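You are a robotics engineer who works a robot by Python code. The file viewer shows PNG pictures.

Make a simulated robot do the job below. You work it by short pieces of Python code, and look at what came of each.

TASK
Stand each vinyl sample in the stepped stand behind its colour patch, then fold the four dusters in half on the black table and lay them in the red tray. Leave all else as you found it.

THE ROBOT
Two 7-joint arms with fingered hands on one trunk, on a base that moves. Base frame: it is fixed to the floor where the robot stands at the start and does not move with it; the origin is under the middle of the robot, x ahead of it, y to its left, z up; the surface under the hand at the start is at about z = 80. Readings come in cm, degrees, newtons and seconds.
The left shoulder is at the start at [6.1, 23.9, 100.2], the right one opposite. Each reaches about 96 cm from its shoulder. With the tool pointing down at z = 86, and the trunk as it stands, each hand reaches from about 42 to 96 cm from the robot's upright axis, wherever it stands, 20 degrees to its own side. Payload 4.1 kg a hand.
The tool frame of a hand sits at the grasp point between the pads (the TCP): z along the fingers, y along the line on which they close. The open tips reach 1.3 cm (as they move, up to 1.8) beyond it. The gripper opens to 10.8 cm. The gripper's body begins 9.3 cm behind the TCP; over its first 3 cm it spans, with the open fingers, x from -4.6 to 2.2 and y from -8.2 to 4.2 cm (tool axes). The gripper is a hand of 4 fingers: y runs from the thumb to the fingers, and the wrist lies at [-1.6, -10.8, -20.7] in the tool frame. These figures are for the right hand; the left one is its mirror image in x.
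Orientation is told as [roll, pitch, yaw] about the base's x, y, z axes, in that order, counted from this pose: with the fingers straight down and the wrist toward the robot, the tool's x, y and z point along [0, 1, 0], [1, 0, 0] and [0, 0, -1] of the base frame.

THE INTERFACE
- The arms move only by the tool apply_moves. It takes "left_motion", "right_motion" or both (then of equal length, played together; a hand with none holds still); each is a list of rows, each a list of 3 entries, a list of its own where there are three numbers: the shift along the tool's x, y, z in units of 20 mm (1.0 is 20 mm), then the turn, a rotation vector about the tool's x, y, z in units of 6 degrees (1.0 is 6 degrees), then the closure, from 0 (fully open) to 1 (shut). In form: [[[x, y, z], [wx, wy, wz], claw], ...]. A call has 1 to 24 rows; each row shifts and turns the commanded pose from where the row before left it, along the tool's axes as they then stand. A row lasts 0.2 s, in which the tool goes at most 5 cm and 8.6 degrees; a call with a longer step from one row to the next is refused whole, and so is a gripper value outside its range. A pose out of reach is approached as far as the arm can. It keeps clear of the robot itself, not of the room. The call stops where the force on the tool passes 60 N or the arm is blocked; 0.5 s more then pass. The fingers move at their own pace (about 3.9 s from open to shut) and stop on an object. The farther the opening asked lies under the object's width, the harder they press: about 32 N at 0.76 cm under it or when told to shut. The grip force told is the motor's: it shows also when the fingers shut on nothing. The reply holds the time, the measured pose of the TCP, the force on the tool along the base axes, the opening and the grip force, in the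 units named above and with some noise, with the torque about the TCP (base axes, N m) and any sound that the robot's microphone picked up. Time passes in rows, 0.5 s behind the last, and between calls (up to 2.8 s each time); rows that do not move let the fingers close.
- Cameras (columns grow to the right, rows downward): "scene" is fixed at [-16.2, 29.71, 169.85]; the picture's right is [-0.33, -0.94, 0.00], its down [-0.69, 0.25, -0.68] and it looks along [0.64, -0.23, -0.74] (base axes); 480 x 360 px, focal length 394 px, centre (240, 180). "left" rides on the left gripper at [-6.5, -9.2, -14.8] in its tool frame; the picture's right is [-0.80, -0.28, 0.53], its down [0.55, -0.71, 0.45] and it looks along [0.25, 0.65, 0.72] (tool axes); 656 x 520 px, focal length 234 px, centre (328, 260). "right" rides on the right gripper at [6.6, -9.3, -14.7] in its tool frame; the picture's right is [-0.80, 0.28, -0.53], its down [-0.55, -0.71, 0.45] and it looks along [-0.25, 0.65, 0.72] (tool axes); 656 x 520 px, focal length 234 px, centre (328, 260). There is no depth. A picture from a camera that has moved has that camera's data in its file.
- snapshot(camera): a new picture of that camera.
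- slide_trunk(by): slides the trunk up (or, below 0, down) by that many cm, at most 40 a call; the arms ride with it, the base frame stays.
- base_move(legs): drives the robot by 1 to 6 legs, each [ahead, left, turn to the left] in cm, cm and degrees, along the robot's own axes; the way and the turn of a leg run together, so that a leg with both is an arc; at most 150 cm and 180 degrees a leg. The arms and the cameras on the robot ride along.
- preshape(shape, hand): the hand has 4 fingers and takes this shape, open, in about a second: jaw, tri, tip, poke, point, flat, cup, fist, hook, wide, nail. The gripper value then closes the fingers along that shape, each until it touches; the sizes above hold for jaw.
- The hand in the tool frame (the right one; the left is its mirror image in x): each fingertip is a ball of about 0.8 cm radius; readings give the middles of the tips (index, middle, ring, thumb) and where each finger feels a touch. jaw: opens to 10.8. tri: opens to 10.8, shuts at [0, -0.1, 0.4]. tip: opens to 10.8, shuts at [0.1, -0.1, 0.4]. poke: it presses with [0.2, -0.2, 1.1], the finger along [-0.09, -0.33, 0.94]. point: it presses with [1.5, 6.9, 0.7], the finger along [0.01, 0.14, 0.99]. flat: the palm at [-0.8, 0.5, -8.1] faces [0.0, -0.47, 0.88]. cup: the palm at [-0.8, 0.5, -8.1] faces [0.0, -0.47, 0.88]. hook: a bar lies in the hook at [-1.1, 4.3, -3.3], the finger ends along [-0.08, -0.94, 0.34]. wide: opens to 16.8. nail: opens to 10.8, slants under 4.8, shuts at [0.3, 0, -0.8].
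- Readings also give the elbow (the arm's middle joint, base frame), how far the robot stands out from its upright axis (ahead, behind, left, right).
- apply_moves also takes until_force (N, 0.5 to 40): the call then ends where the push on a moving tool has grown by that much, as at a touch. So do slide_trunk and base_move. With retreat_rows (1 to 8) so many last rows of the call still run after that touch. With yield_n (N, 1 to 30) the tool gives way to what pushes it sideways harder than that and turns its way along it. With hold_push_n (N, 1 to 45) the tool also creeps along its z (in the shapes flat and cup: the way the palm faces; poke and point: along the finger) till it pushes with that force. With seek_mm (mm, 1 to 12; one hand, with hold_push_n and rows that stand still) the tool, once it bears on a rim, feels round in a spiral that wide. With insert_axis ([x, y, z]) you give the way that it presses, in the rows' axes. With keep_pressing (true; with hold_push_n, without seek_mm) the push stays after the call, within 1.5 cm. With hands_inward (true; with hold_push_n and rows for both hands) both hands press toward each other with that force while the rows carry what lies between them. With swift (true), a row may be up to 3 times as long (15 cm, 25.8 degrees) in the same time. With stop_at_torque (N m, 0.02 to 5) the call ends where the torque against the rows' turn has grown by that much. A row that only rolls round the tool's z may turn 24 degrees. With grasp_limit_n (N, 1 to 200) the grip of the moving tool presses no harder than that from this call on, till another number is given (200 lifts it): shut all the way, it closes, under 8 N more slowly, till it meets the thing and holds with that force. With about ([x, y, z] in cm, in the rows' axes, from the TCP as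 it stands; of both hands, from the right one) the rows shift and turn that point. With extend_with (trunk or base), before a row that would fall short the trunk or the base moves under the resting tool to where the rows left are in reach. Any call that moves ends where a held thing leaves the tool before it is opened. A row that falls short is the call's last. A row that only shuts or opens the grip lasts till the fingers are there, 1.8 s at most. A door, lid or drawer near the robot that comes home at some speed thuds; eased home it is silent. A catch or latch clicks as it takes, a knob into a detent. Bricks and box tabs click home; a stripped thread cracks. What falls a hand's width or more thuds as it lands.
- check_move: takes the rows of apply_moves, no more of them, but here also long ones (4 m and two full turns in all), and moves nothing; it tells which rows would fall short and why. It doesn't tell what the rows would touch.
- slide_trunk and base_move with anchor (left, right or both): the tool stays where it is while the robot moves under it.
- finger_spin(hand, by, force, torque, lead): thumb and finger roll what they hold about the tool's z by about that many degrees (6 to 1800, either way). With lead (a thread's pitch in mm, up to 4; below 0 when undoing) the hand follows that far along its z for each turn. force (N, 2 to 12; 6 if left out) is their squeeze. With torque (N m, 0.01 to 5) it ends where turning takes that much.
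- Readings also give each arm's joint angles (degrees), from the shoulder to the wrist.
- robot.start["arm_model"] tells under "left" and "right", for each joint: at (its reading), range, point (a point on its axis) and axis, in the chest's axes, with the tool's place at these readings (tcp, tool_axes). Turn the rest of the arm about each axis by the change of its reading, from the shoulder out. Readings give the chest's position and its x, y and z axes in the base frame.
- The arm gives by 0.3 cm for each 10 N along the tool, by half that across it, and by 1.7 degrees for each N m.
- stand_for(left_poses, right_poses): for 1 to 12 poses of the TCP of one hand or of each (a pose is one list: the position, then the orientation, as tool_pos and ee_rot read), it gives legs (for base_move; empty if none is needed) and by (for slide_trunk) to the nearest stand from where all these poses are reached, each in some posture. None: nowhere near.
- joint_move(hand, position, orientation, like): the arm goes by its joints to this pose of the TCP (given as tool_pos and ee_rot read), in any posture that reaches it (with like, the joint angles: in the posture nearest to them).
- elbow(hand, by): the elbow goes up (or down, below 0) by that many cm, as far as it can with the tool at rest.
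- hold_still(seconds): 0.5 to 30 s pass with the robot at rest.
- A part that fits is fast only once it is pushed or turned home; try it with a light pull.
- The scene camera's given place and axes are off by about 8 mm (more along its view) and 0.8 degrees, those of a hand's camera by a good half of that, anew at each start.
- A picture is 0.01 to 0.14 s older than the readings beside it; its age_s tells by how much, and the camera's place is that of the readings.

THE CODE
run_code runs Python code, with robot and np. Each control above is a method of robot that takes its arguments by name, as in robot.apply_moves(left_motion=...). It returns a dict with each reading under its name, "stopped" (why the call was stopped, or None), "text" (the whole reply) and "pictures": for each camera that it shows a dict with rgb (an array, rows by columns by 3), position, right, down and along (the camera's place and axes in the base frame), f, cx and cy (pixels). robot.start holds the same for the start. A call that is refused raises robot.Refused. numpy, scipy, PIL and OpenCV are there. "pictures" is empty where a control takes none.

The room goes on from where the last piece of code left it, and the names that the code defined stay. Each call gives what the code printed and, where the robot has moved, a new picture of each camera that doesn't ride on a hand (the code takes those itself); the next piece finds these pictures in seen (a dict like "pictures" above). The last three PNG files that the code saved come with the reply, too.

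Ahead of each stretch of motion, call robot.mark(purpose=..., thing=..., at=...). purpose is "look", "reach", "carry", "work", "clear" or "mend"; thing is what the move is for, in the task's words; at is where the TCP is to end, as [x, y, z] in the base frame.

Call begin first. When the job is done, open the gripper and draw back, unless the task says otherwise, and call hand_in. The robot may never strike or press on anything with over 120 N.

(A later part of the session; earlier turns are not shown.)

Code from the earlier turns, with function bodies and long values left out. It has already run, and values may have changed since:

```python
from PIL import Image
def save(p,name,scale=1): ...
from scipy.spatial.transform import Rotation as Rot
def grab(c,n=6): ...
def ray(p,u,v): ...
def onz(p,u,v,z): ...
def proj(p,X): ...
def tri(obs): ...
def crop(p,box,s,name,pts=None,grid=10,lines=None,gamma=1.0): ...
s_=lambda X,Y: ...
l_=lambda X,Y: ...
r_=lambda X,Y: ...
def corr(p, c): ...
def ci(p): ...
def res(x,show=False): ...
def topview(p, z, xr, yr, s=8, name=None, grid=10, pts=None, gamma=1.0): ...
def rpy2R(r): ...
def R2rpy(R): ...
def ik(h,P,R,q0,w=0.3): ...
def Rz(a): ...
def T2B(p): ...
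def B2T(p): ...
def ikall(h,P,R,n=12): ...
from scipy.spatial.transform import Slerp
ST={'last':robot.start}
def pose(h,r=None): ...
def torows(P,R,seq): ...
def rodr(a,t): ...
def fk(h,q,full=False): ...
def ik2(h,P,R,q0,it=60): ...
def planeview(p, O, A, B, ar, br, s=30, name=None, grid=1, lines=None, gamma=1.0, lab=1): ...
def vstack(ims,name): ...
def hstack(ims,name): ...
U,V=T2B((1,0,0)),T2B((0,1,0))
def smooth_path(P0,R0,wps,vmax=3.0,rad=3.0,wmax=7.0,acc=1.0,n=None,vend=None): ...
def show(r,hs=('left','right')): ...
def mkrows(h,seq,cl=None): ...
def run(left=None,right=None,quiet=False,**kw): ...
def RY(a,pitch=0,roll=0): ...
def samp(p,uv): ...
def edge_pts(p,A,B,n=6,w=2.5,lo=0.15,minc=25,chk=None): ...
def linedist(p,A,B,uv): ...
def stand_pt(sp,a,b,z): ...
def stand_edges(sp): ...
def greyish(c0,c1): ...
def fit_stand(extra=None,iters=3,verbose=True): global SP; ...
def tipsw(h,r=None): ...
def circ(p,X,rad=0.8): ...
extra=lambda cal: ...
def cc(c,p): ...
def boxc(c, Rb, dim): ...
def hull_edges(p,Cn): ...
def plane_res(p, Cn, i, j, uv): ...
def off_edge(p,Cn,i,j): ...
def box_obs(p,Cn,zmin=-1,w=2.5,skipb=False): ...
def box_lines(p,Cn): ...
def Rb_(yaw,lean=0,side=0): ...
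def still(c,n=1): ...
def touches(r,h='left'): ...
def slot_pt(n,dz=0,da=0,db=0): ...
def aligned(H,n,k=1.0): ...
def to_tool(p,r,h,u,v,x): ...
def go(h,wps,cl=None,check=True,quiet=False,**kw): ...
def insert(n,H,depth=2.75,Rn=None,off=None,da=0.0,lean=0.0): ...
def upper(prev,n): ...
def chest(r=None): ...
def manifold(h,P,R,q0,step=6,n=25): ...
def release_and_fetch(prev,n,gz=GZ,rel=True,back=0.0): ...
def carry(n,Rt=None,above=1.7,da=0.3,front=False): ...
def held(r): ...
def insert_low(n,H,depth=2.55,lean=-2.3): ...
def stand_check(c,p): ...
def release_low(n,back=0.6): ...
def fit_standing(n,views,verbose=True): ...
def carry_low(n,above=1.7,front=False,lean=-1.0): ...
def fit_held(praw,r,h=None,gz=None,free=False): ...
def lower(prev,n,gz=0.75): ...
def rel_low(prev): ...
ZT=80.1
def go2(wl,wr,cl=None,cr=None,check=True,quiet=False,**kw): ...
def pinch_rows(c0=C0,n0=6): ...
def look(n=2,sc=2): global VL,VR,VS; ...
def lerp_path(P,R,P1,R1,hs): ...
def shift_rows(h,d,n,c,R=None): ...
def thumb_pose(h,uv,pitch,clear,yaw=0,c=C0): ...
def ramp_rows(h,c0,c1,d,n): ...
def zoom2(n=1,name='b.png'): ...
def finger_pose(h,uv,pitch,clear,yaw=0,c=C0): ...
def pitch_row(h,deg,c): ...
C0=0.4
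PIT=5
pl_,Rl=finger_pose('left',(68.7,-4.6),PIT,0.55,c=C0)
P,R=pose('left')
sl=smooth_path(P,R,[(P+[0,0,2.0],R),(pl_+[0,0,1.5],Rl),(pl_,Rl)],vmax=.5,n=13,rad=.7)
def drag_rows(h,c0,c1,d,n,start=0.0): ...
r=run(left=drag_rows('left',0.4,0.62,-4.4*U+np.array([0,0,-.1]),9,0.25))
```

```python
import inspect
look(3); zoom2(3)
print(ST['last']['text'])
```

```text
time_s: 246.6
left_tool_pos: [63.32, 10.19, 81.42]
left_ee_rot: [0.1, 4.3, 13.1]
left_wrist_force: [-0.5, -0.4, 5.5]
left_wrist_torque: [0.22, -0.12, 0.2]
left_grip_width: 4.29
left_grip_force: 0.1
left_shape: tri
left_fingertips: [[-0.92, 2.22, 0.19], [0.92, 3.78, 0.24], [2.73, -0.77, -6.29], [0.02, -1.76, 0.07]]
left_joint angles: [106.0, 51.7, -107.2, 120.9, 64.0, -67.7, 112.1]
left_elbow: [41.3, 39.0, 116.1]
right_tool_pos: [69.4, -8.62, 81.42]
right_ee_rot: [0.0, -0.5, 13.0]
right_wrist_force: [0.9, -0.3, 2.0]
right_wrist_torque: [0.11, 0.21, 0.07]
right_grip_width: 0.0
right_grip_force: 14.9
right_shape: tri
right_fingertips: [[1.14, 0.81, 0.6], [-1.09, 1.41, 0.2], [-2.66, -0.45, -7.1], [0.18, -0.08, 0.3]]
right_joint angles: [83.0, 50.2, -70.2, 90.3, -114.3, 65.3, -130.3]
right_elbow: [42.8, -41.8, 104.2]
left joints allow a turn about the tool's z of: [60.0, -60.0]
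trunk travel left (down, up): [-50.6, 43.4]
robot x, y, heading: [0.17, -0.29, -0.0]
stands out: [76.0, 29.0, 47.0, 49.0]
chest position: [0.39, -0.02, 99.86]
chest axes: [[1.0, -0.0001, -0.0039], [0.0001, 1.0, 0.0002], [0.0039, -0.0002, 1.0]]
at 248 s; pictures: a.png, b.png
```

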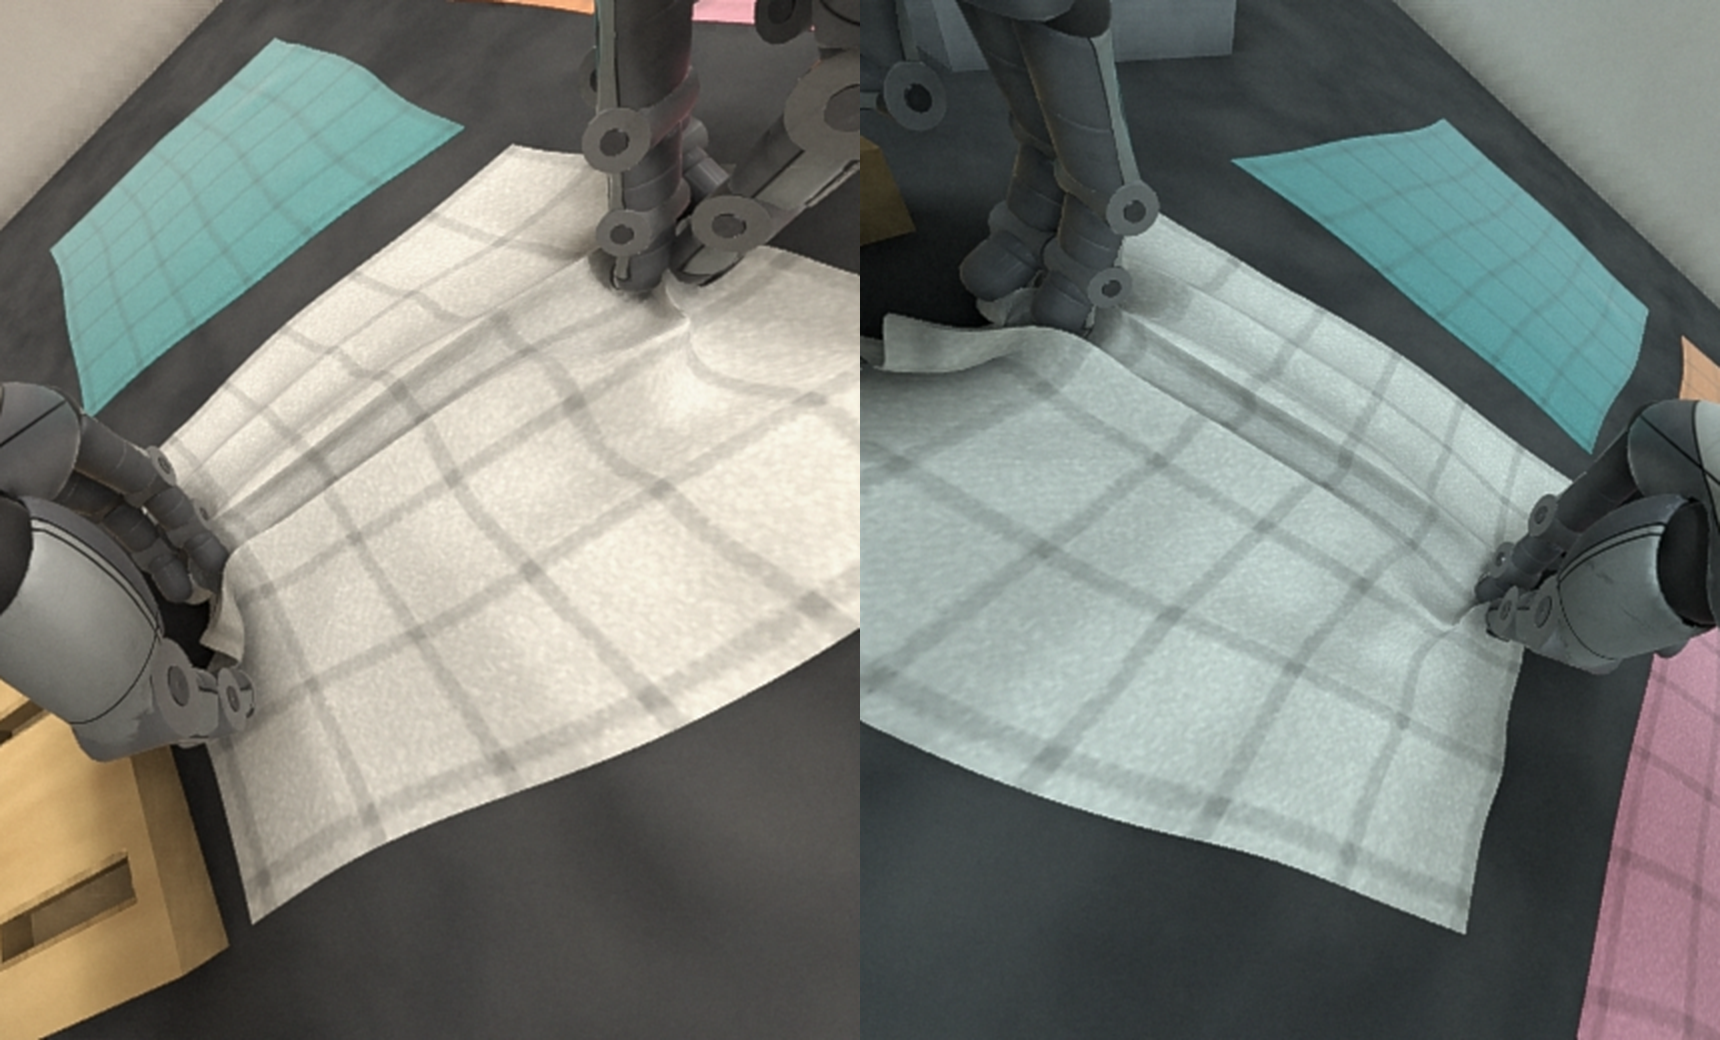

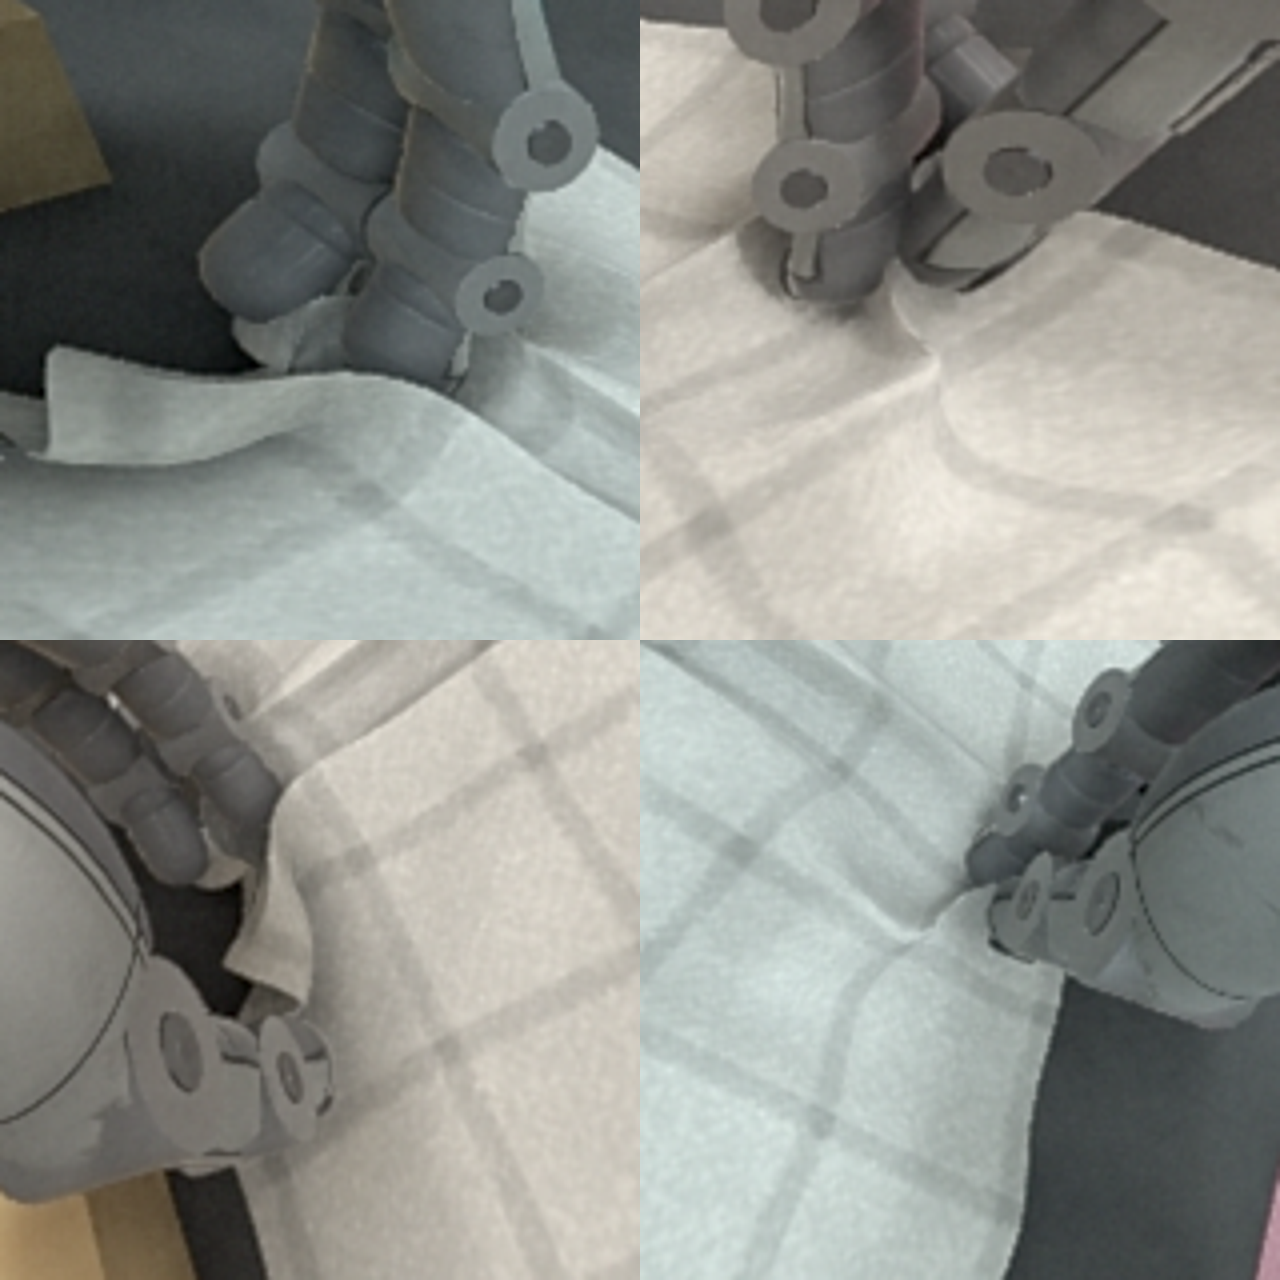

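```python
robot.mark(purpose='work',thing='white duster',at=[float(x) for x in T2B([63.97,-4.65,81.25])])
rows=pitch_row('left',-3.5,0.66)+[[[0,0,0],[0,0,0],c] for c in (0.72,0.78,0.84,0.9,0.96,1.0,1.0,1.0,1.0)]
r=run(left=rows,hold_push_n=5,grasp_limit_n=15)
print(r['left_fingertips'],touches(r,'left'))
look(2); zoom2(2)
```

```text
t 252.4 stopped: None
left T [63.94 -4.58 81.34] rot [-0.3, 1.4, 13.2] F [0.4, 0.9, 4.5] w 0.33 gf 14.7 q [105, 52, -108, 123, 59, -69, 115]
  | left_mean force: [2.45, -0.01, 4.99]
  | right_mean force: [0.73, -0.25, 2.87]
[[-0.99, 1.01, 0.44], [0.87, 0.69, 0.41], [2.72, -0.56, -7.08], [-0.26, -0.62, 0.24]] []
at 252 s; pictures: scene, a.png, b.png
```

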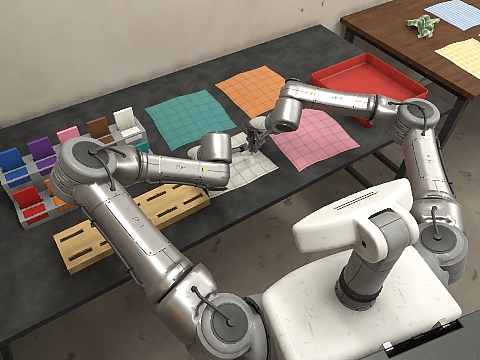

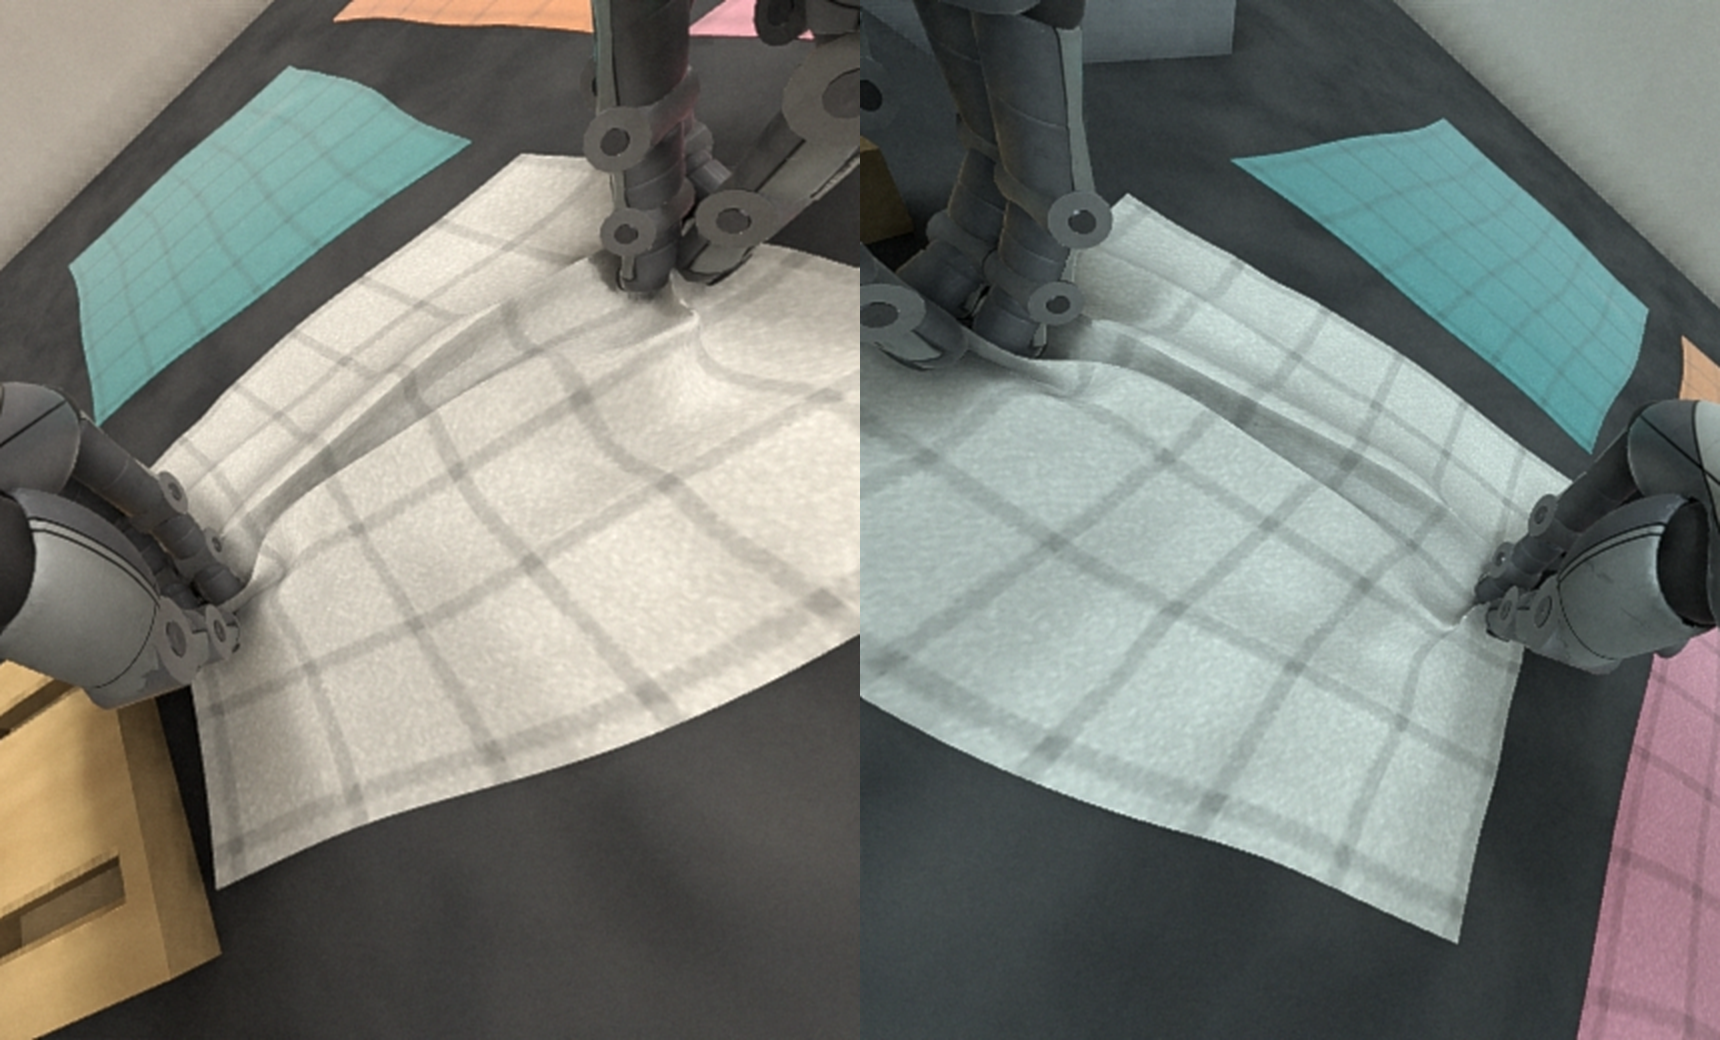

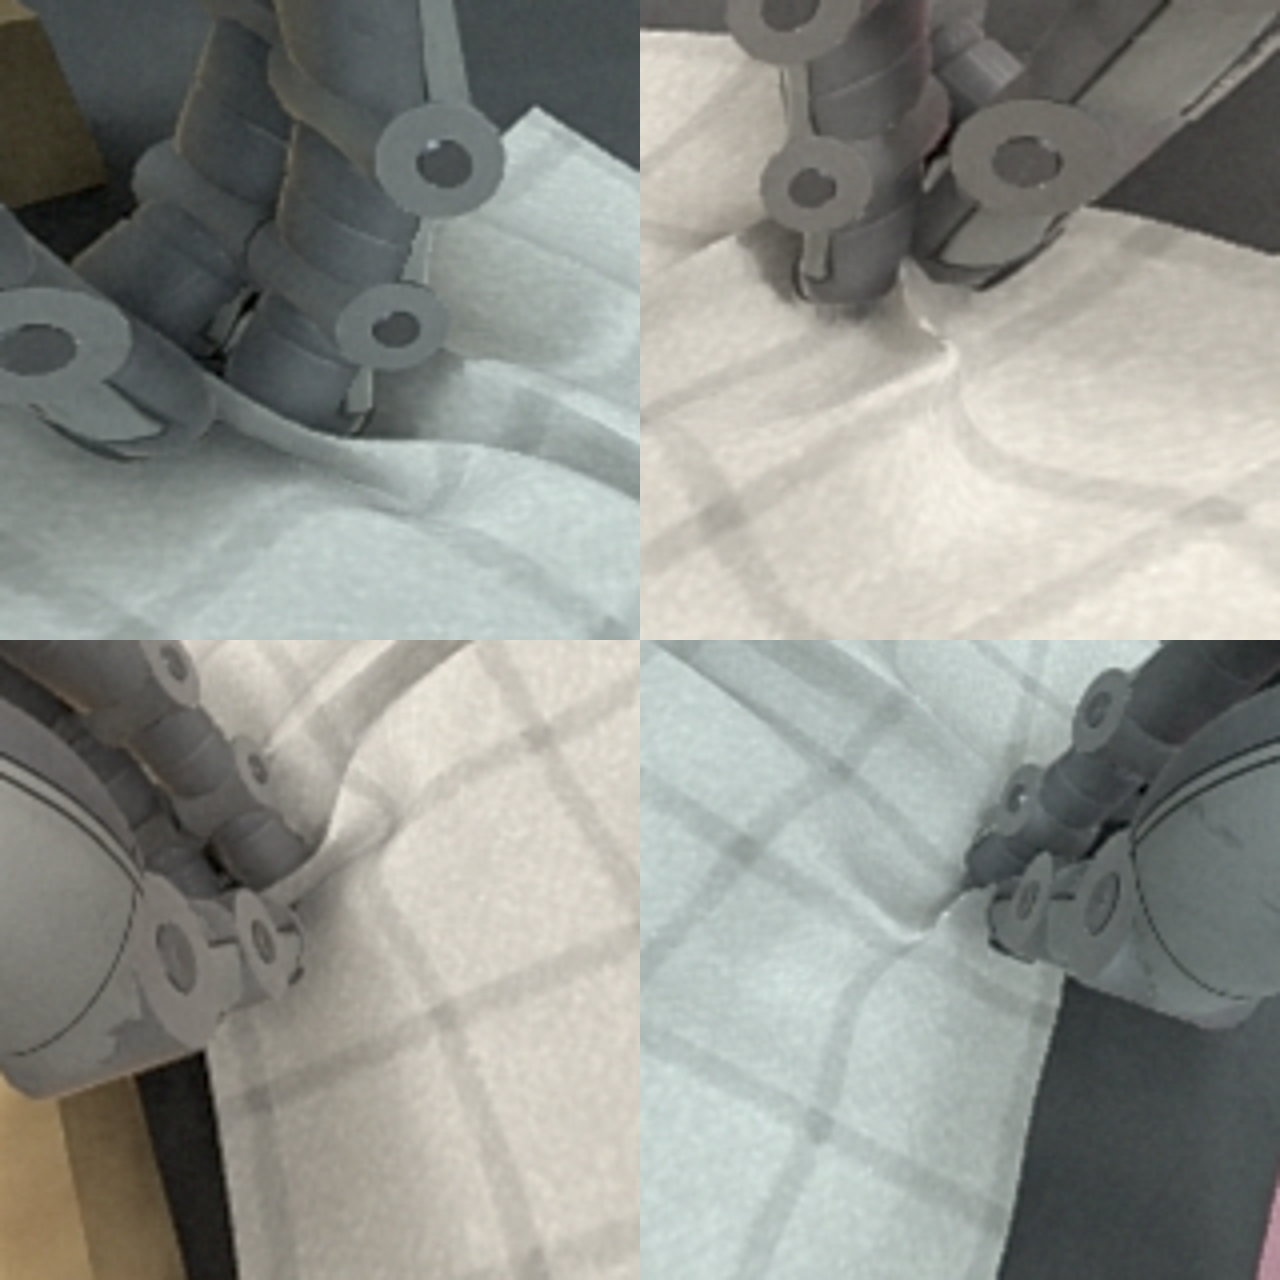

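```python
robot.mark(purpose='work',thing='white duster',at=[float(x) for x in T2B([65,-4.6,88])])
r=go2([(T2B([65.0,-4.6,88]),RY(0,0))],[(T2B([65.0,-24.4,88]),RY(0,0))],1.0,1.0,vmax=1.2,acc=0.5)
print(r['left_fingertips'],r['right_fingertips'])
look(2); zoom2(2)
```

```text
t 254.7 stopped: None
left T [64.99 -4.67 87.74] rot [0.4, 0.0, 13.2] F [-0.2, -0.4, -1.6] w 0.33 gf 14.9 q [111, 54, -105, 121, 67, -71, 110]
right T [ 65.11 -24.41  87.85] rot [0.2, 0.0, 13.0] F [-0.2, -0.2, -1.9] w 0.0 gf 15.0 q [88, 52, -68, 90, -108, 70, -133]
[[-0.91, 1.01, 0.42], [1.04, 0.7, 0.32], [2.72, -0.56, -7.08], [-0.26, -0.62, 0.24]] [[0.89, 0.8, 0.57], [-1.01, 1.35, 0.19], [-2.66, -0.45, -7.1], [0.18, -0.08, 0.3]]
at 255 s; pictures: scene, a.png, b.png
```

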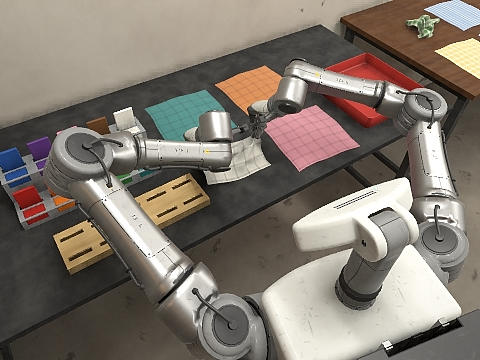

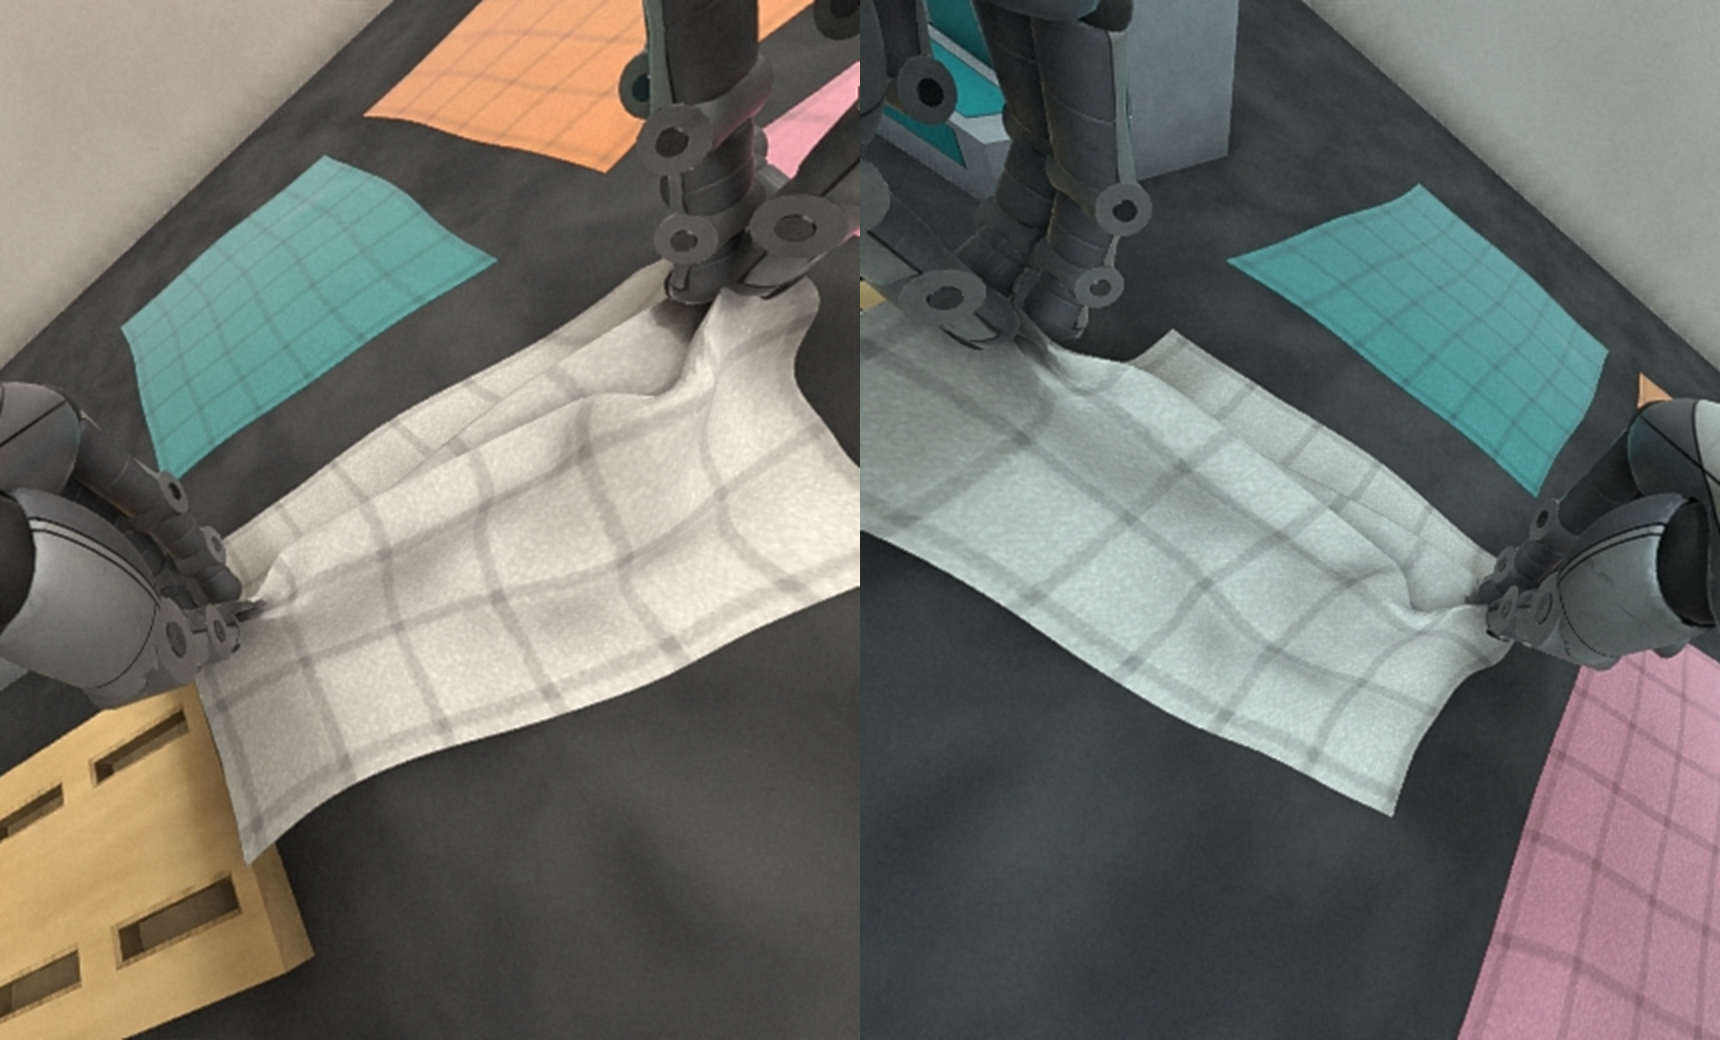

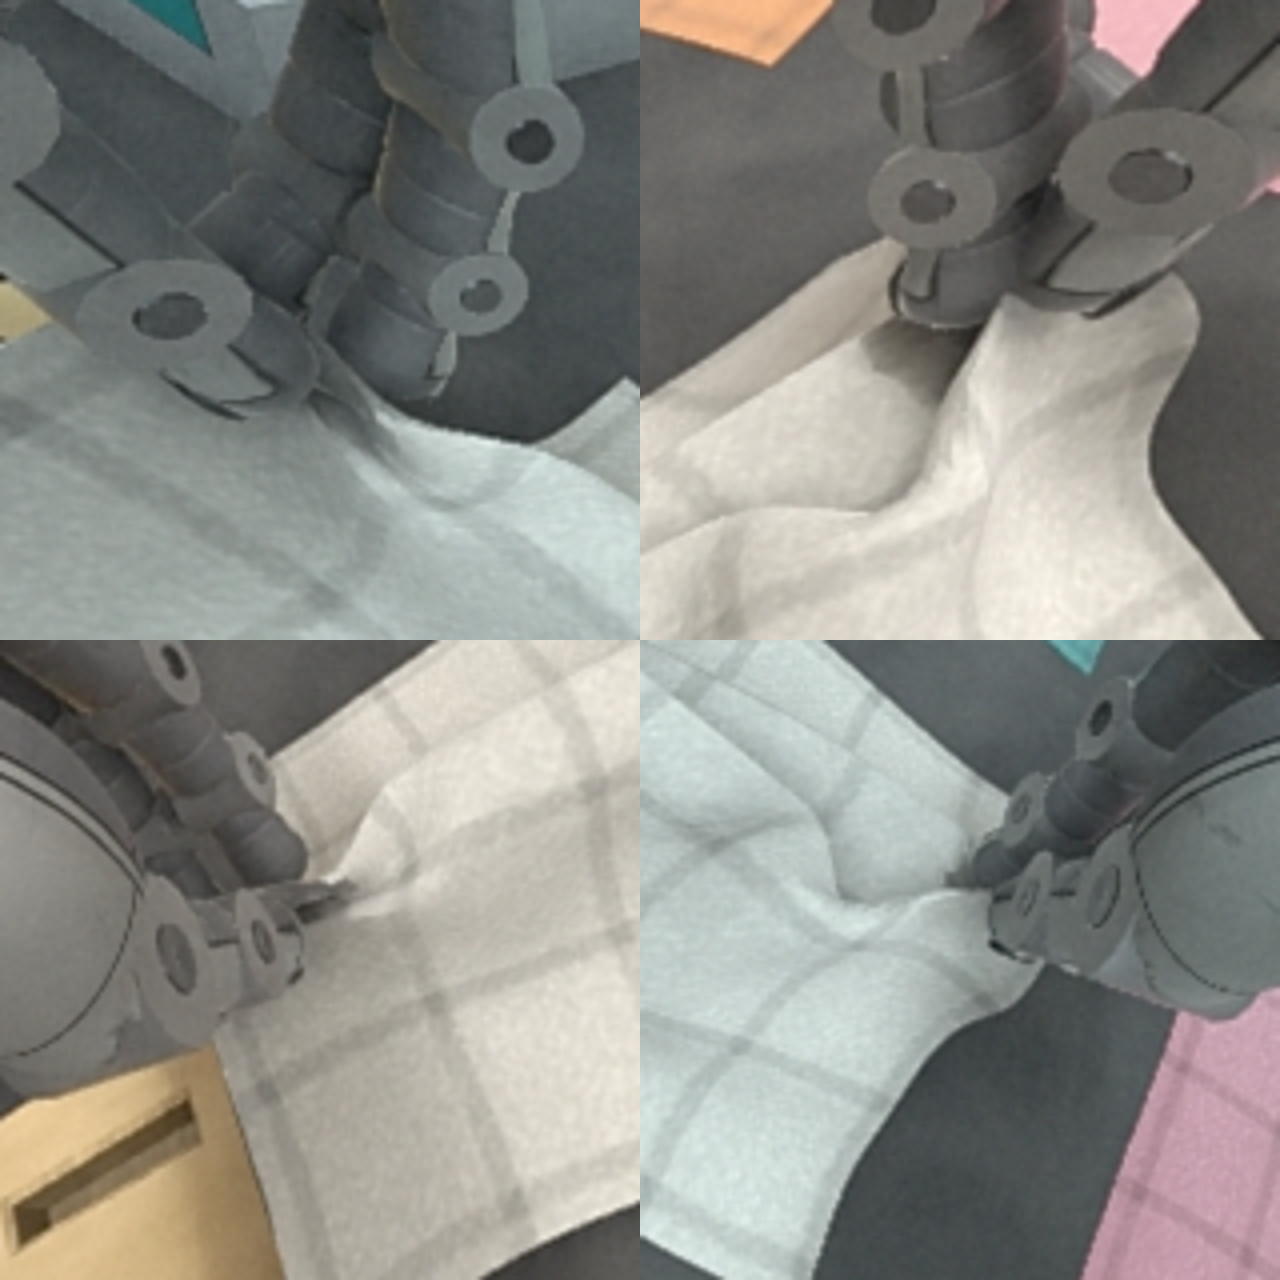

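```python
robot.mark(purpose='work',thing='white duster',at=[float(x) for x in T2B([69,-4.6,95.5])])
r=go2([(T2B([69.0,-4.6,95.5]),RY(0,0))],[(T2B([69.0,-25.2,95.5]),RY(0,0))],1.0,1.0,vmax=1.5,acc=0.6)
print(r['left_fingertips'],r['right_fingertips'])
look(3); crop(VS,(170,100,330,220),6,'b.png') if False else Image.fromarray(VS['rgb'].astype(np.uint8)).crop((170,90,330,210)).resize((960,720),Image.BICUBIC).save('b.png')
```

```text
t 257.0 stopped: None
left T [69.01 -4.59 95.51] rot [0.0, 0.1, 13.5] F [-0.9, 2.7, -1.0] w 0.33 gf 15.3 q [116, 55, -102, 111, 77, -71, 97]
right T [ 68.95 -25.13  95.5 ] rot [0.0, -0.1, 13.5] F [-1.6, 0.4, -1.4] w 0.0 gf 14.8 q [94, 49, -66, 77, -102, 73, -144]
[[-0.91, 1.01, 0.42], [1.04, 0.7, 0.32], [2.72, -0.56, -7.08], [-0.26, -0.62, 0.24]] [[0.94, 0.66, 0.61], [-1.01, 1.35, 0.19], [-2.66, -0.45, -7.1], [0.18, -0.08, 0.3]]
at 258 s; pictures: scene, a.png, b.png
```

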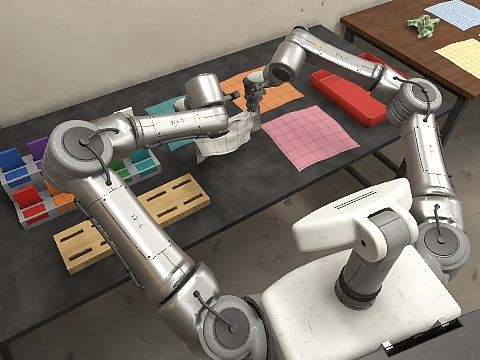

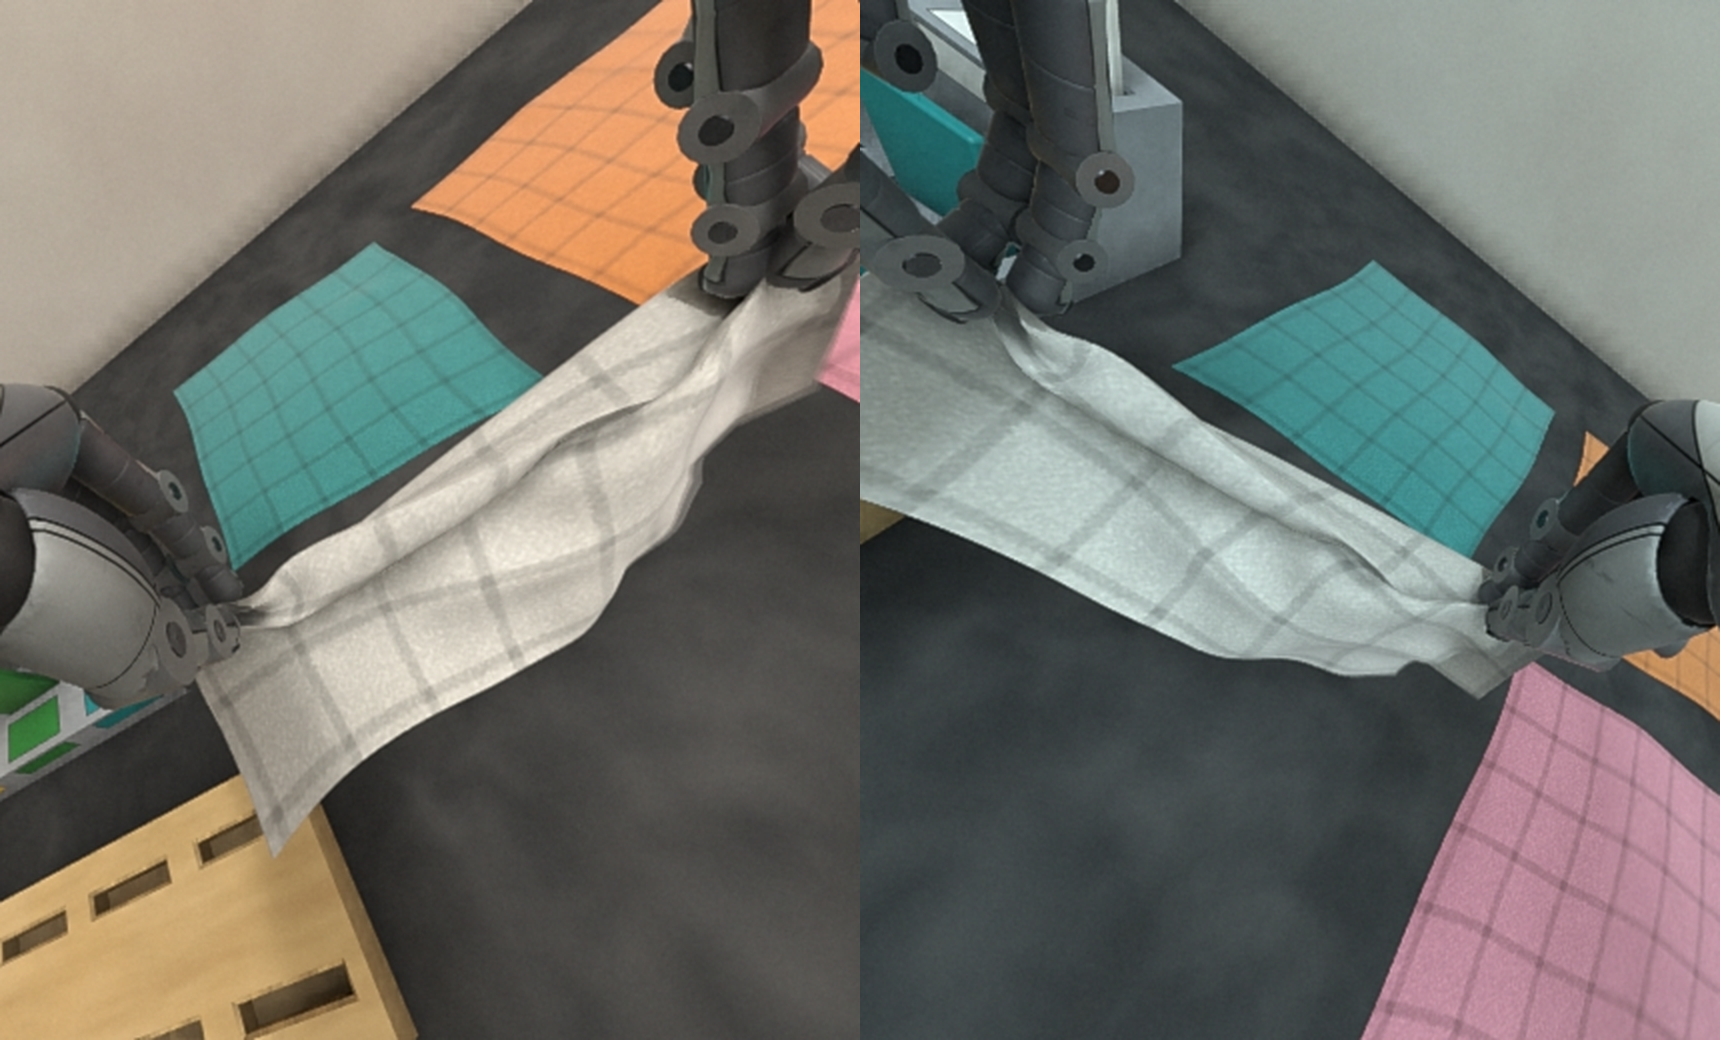

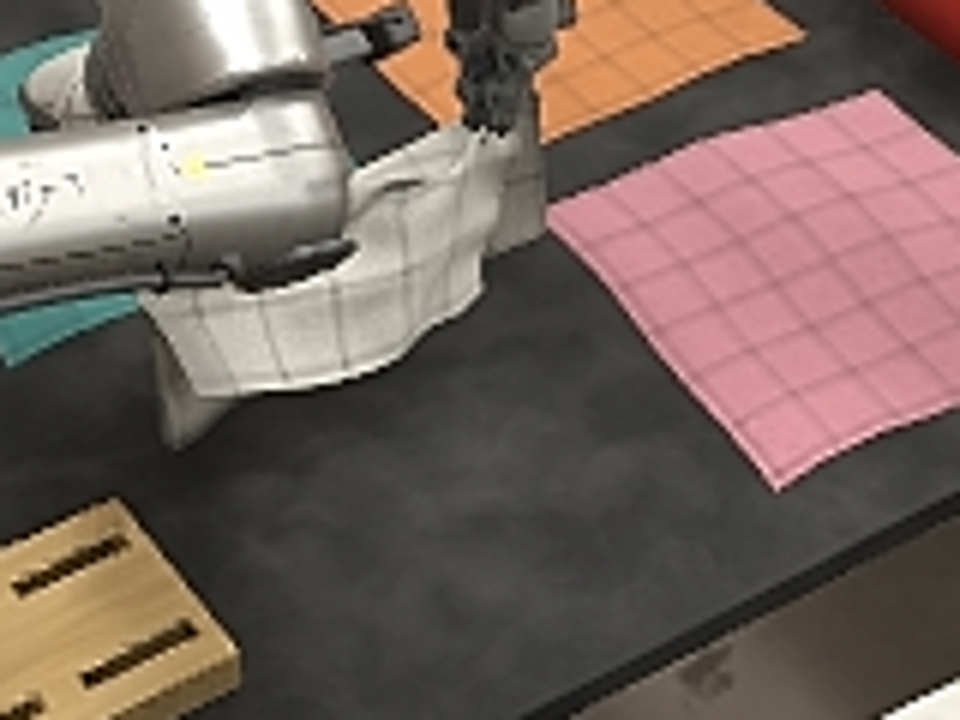

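```python
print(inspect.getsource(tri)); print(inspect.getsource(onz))
print(tri([(VL,(364,428.5)),(VS,(202.5,156.2))]))
```

```text
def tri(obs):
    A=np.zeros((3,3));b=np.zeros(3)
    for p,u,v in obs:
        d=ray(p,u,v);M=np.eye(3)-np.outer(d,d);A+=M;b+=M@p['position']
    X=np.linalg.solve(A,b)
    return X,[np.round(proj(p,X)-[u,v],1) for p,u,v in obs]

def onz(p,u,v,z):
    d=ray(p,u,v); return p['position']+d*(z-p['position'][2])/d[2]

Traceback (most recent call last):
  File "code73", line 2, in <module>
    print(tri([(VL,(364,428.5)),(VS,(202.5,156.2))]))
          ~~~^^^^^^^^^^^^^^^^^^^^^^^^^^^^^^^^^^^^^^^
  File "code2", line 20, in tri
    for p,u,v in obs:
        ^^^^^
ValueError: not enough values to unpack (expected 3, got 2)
at 258 s; pictures: none, as the robot has not moved
```

```python
def T3(*obs):
    X,e=tri(list(obs)); return np.round(B2T(X),2),e
print('NL',T3((VL,364,428.5),(VS,202.5,156.2)))
print('NR',T3((VR,309.5,348),(VS,261.3,128.7)),T3((VL,634.5,195),(VR,309.5,348)))
for z in (80,81,82,83): print(z,B2T(onz(VS,199.7,165,z)))
# near-edge line ends in left and right
print(T3((VL,226+517/2,671/2),(VR,(1157-860)/2,624/2)))
print(T3((VL,226+437/2,712/2),(VR,(1040-860)/2,570/2)))
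hstack([Image.fromarray(VL['rgb'].astype(np.uint8)).crop((300,100,656,450)).resize((356*3,350*3),Image.BICUBIC)],'a.png')
hstack([Image.fromarray(VR['rgb'].astype(np.uint8)).crop((0,100,356,450)).resize((356*3,350*3),Image.BICUBIC)],'b.png')
```

```text
NL (array([61.64, -2.89, 92.68]), [array([-0.4, -0.2]), array([0.1, 0. ])])
NR (array([ 69.24, -28.96,  85.24]), [array([-0.1, -0.1]), array([ 0., -0.])]) (array([ 69.  , -28.81,  85.57]), [array([-0.9, -0.9]), array([-0.5,  0.7])])
80 [70.29785706 -5.94214114 80.        ]
81 [69.41439078 -5.51541544 81.        ]
82 [68.5309245  -5.08868974 82.        ]
83 [67.64745822 -4.66196404 83.        ]
(array([ 64.86, -13.11,  85.12]), [array([-0.4, -0.6]), array([-0.6,  0.5])])
(array([64.07, -9.49, 88.32]), [array([0.4, 0.8]), array([ 0.8, -0.6])])
at 258 s; pictures: a.png, b.png
```

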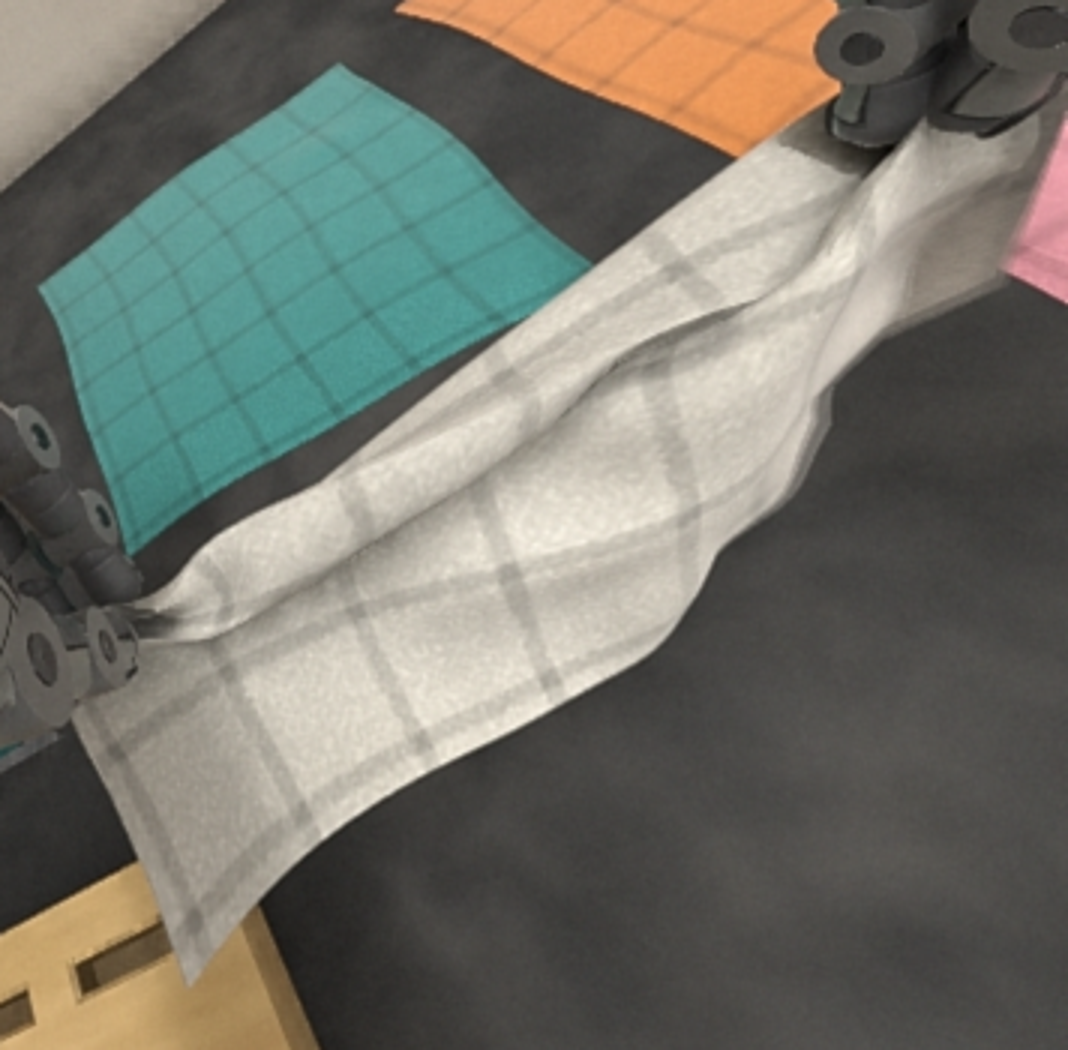

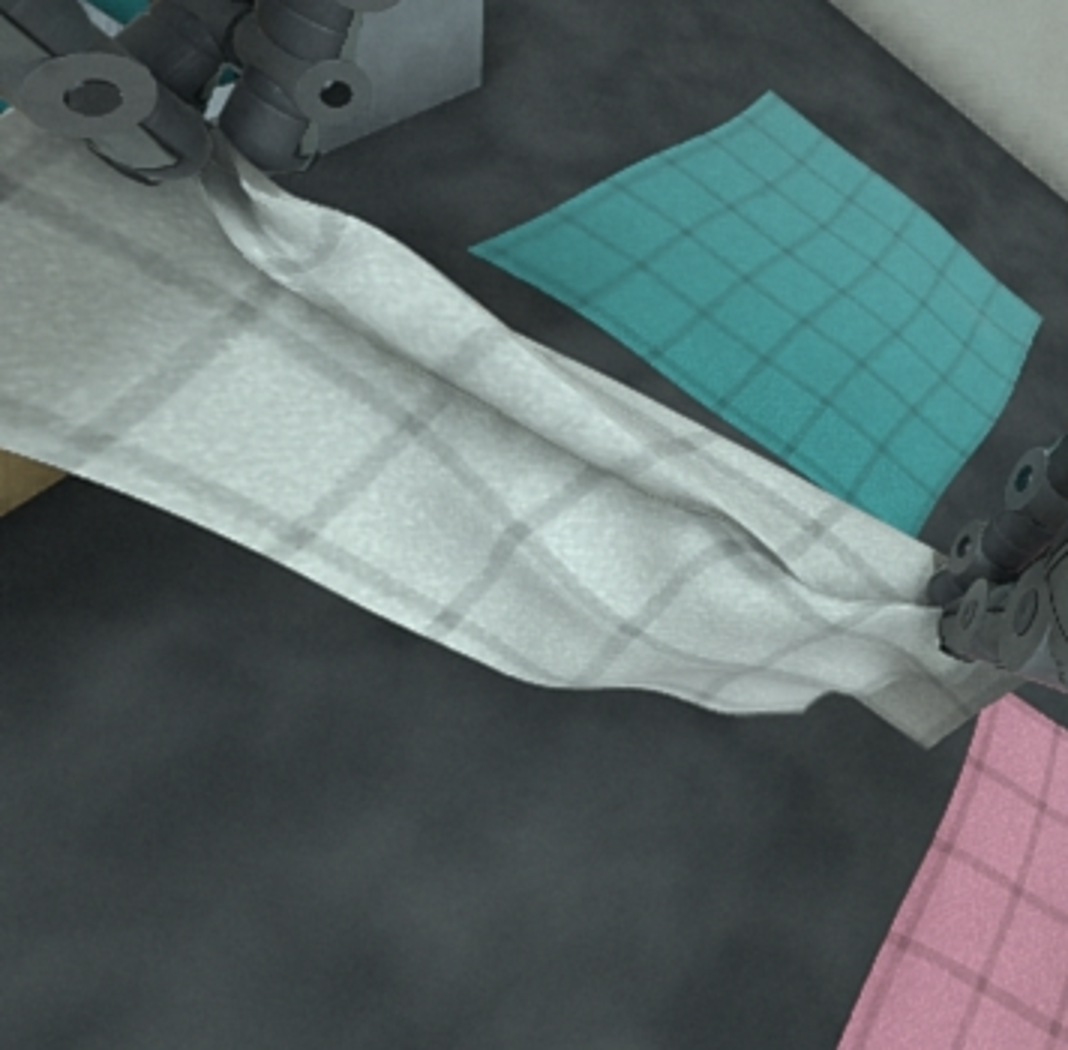

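```python
R0=RY(0,0)
wl=[(T2B([62,-5.0,98.6]),R0),(T2B([57.5,-5.2,97.3]),R0),(T2B([60.5,-5.2,94.3]),R0),(T2B([74.8,-5.2,83.3]),R0)]
wr=[(T2B([62,-25.5,96.0]),R0),(T2B([57.5,-25.7,94.7]),R0),(T2B([60.5,-25.7,91.7]),R0),(T2B([72.4,-25.7,83.0]),R0)]
def sync_path(wl,wr,vmax=2.0,rad=3.0,acc=0.7,wmax=6.0,n=None):
    """both hands on the same path parameter"""
    Pl,Rl=pose('left');Pr,Rr=pose('right')
    A=[np.r_[Pl,Pr]]+[np.r_[a[0],b[0]] for a,b in zip(wl,wr)]
    RL=[Rl]+[a[1] for a in wl];RR=[Rr]+[a[1] for a in wr]
    nrm=lambda d:np.maximum(np.linalg.norm(d[...,:3],axis=-1),np.linalg.norm(d[...,3:],axis=-1))
    rads=rad if hasattr(rad,'__len__') else [rad]*len(A)
    D=[A[0]];K=[0.0]
    for i in range(1,len(A)):
        a,b=A[i-1],A[i];L=nrm(b-a)
        if i<len(A)-1:
            c=A[i+1];L2=nrm(c-b)
            f1=min(rads[i-1]/max(L,1e-6),0.5 if i>1 else 0.95);f2=min(rads[i-1]/max(L2,1e-6),0.5 if i<len(A)-2 else 0.95)
            s,e=b+(a-b)*f1,b+(c-b)*f2
            for t in np.linspace(0,1,15):
                D.append((1-t)**2*s+2*t*(1-t)*b+t*t*e);K.append((1-t)**2*(i-f1)+2*t*(1-t)*i+t*t*(i+f2))
        else: D.append(b);K.append(float(i))
    D=np.array(D);K=np.clip(np.array(K),0,len(A)-1)
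    sl=[Slerp(np.arange(len(A)),Rot.from_matrix(np.array(x))) for x in (RL,RR)]
    ang=np.max([np.degrees((s(K)[1:]*s(K)[:-1].inv()).magnitude()) for s in sl],axis=0)
    S=np.r_[0,np.cumsum(np.maximum(nrm(np.diff(D,axis=0)),ang*vmax/wmax)+1e-9)];T=S[-1]
    N=n or 1
    while True:
        k=np.arange(N);v=np.minimum(vmax,np.minimum((k+0.7)*acc,(N-k-0.4)*acc*0.8))
        if v.sum()>=T or n or N==24: break
        N+=1
    s=np.cumsum(v)/v.sum()*T;kk=np.clip(np.interp(s,S,K),0,len(A)-1)
    P=np.array([np.interp(s,S,D[:,j]) for j in range(6)]).T
    return [(p[:3],sl[0](k_).as_matrix()) for p,k_ in zip(P,kk)],[(p[3:],sl[1](k_).as_matrix()) for p,k_ in zip(P,kk)]
def both(wl,wr,cl=None,cr=None,check=True,dry=False,**kw):
    pk={k:kw.pop(k) for k in list(kw) if k in('vmax','rad','wmax','acc','n')}
    a,b=sync_path(wl,wr,**pk)
    f=lambda c,h:(None if c is None else (np.interp(np.linspace(0,1,len(a)+1)[1:],c[0],c[1]) if isinstance(c,tuple) else c))
    rl,rr=mkrows('left',a,f(cl,'left')),mkrows('right',b,f(cl if cr is None else cr,'right'))
    if check or dry:
        ck=robot.check_move(left_motion=rl,right_motion=rr)['text']
        if dry: print(len(rl),ck); return
        assert 'short' not in ck,ck
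    return run(left=rl,right=rr,**kw)
robot.mark(purpose='work',thing='white duster',at=[float(x) for x in wl[-1][0]])
r=both(wl,wr,1.0,1.0,vmax=1.7,acc=0.6)
look(3); Image.fromarray(VS['rgb'].astype(np.uint8)).crop((170,90,330,210)).resize((960,720),Image.BICUBIC).save('b.png')
```

```text
t 263.7 stopped: None
left T [74.72 -5.23 83.3 ] rot [0.0, 0.1, 13.5] F [0.9, -1.4, -0.8] w 0.33 gf 14.3 q [104, 48, -107, 103, 65, -63, 100]
right T [ 72.33 -25.77  83.02] rot [-0.1, 0.4, 13.4] F [-0.5, -0.2, -3.0] w 0.0 gf 15.2 q [85, 44, -69, 72, -109, 63, -144]
at 264 s; pictures: scene, a.png, b.png
```

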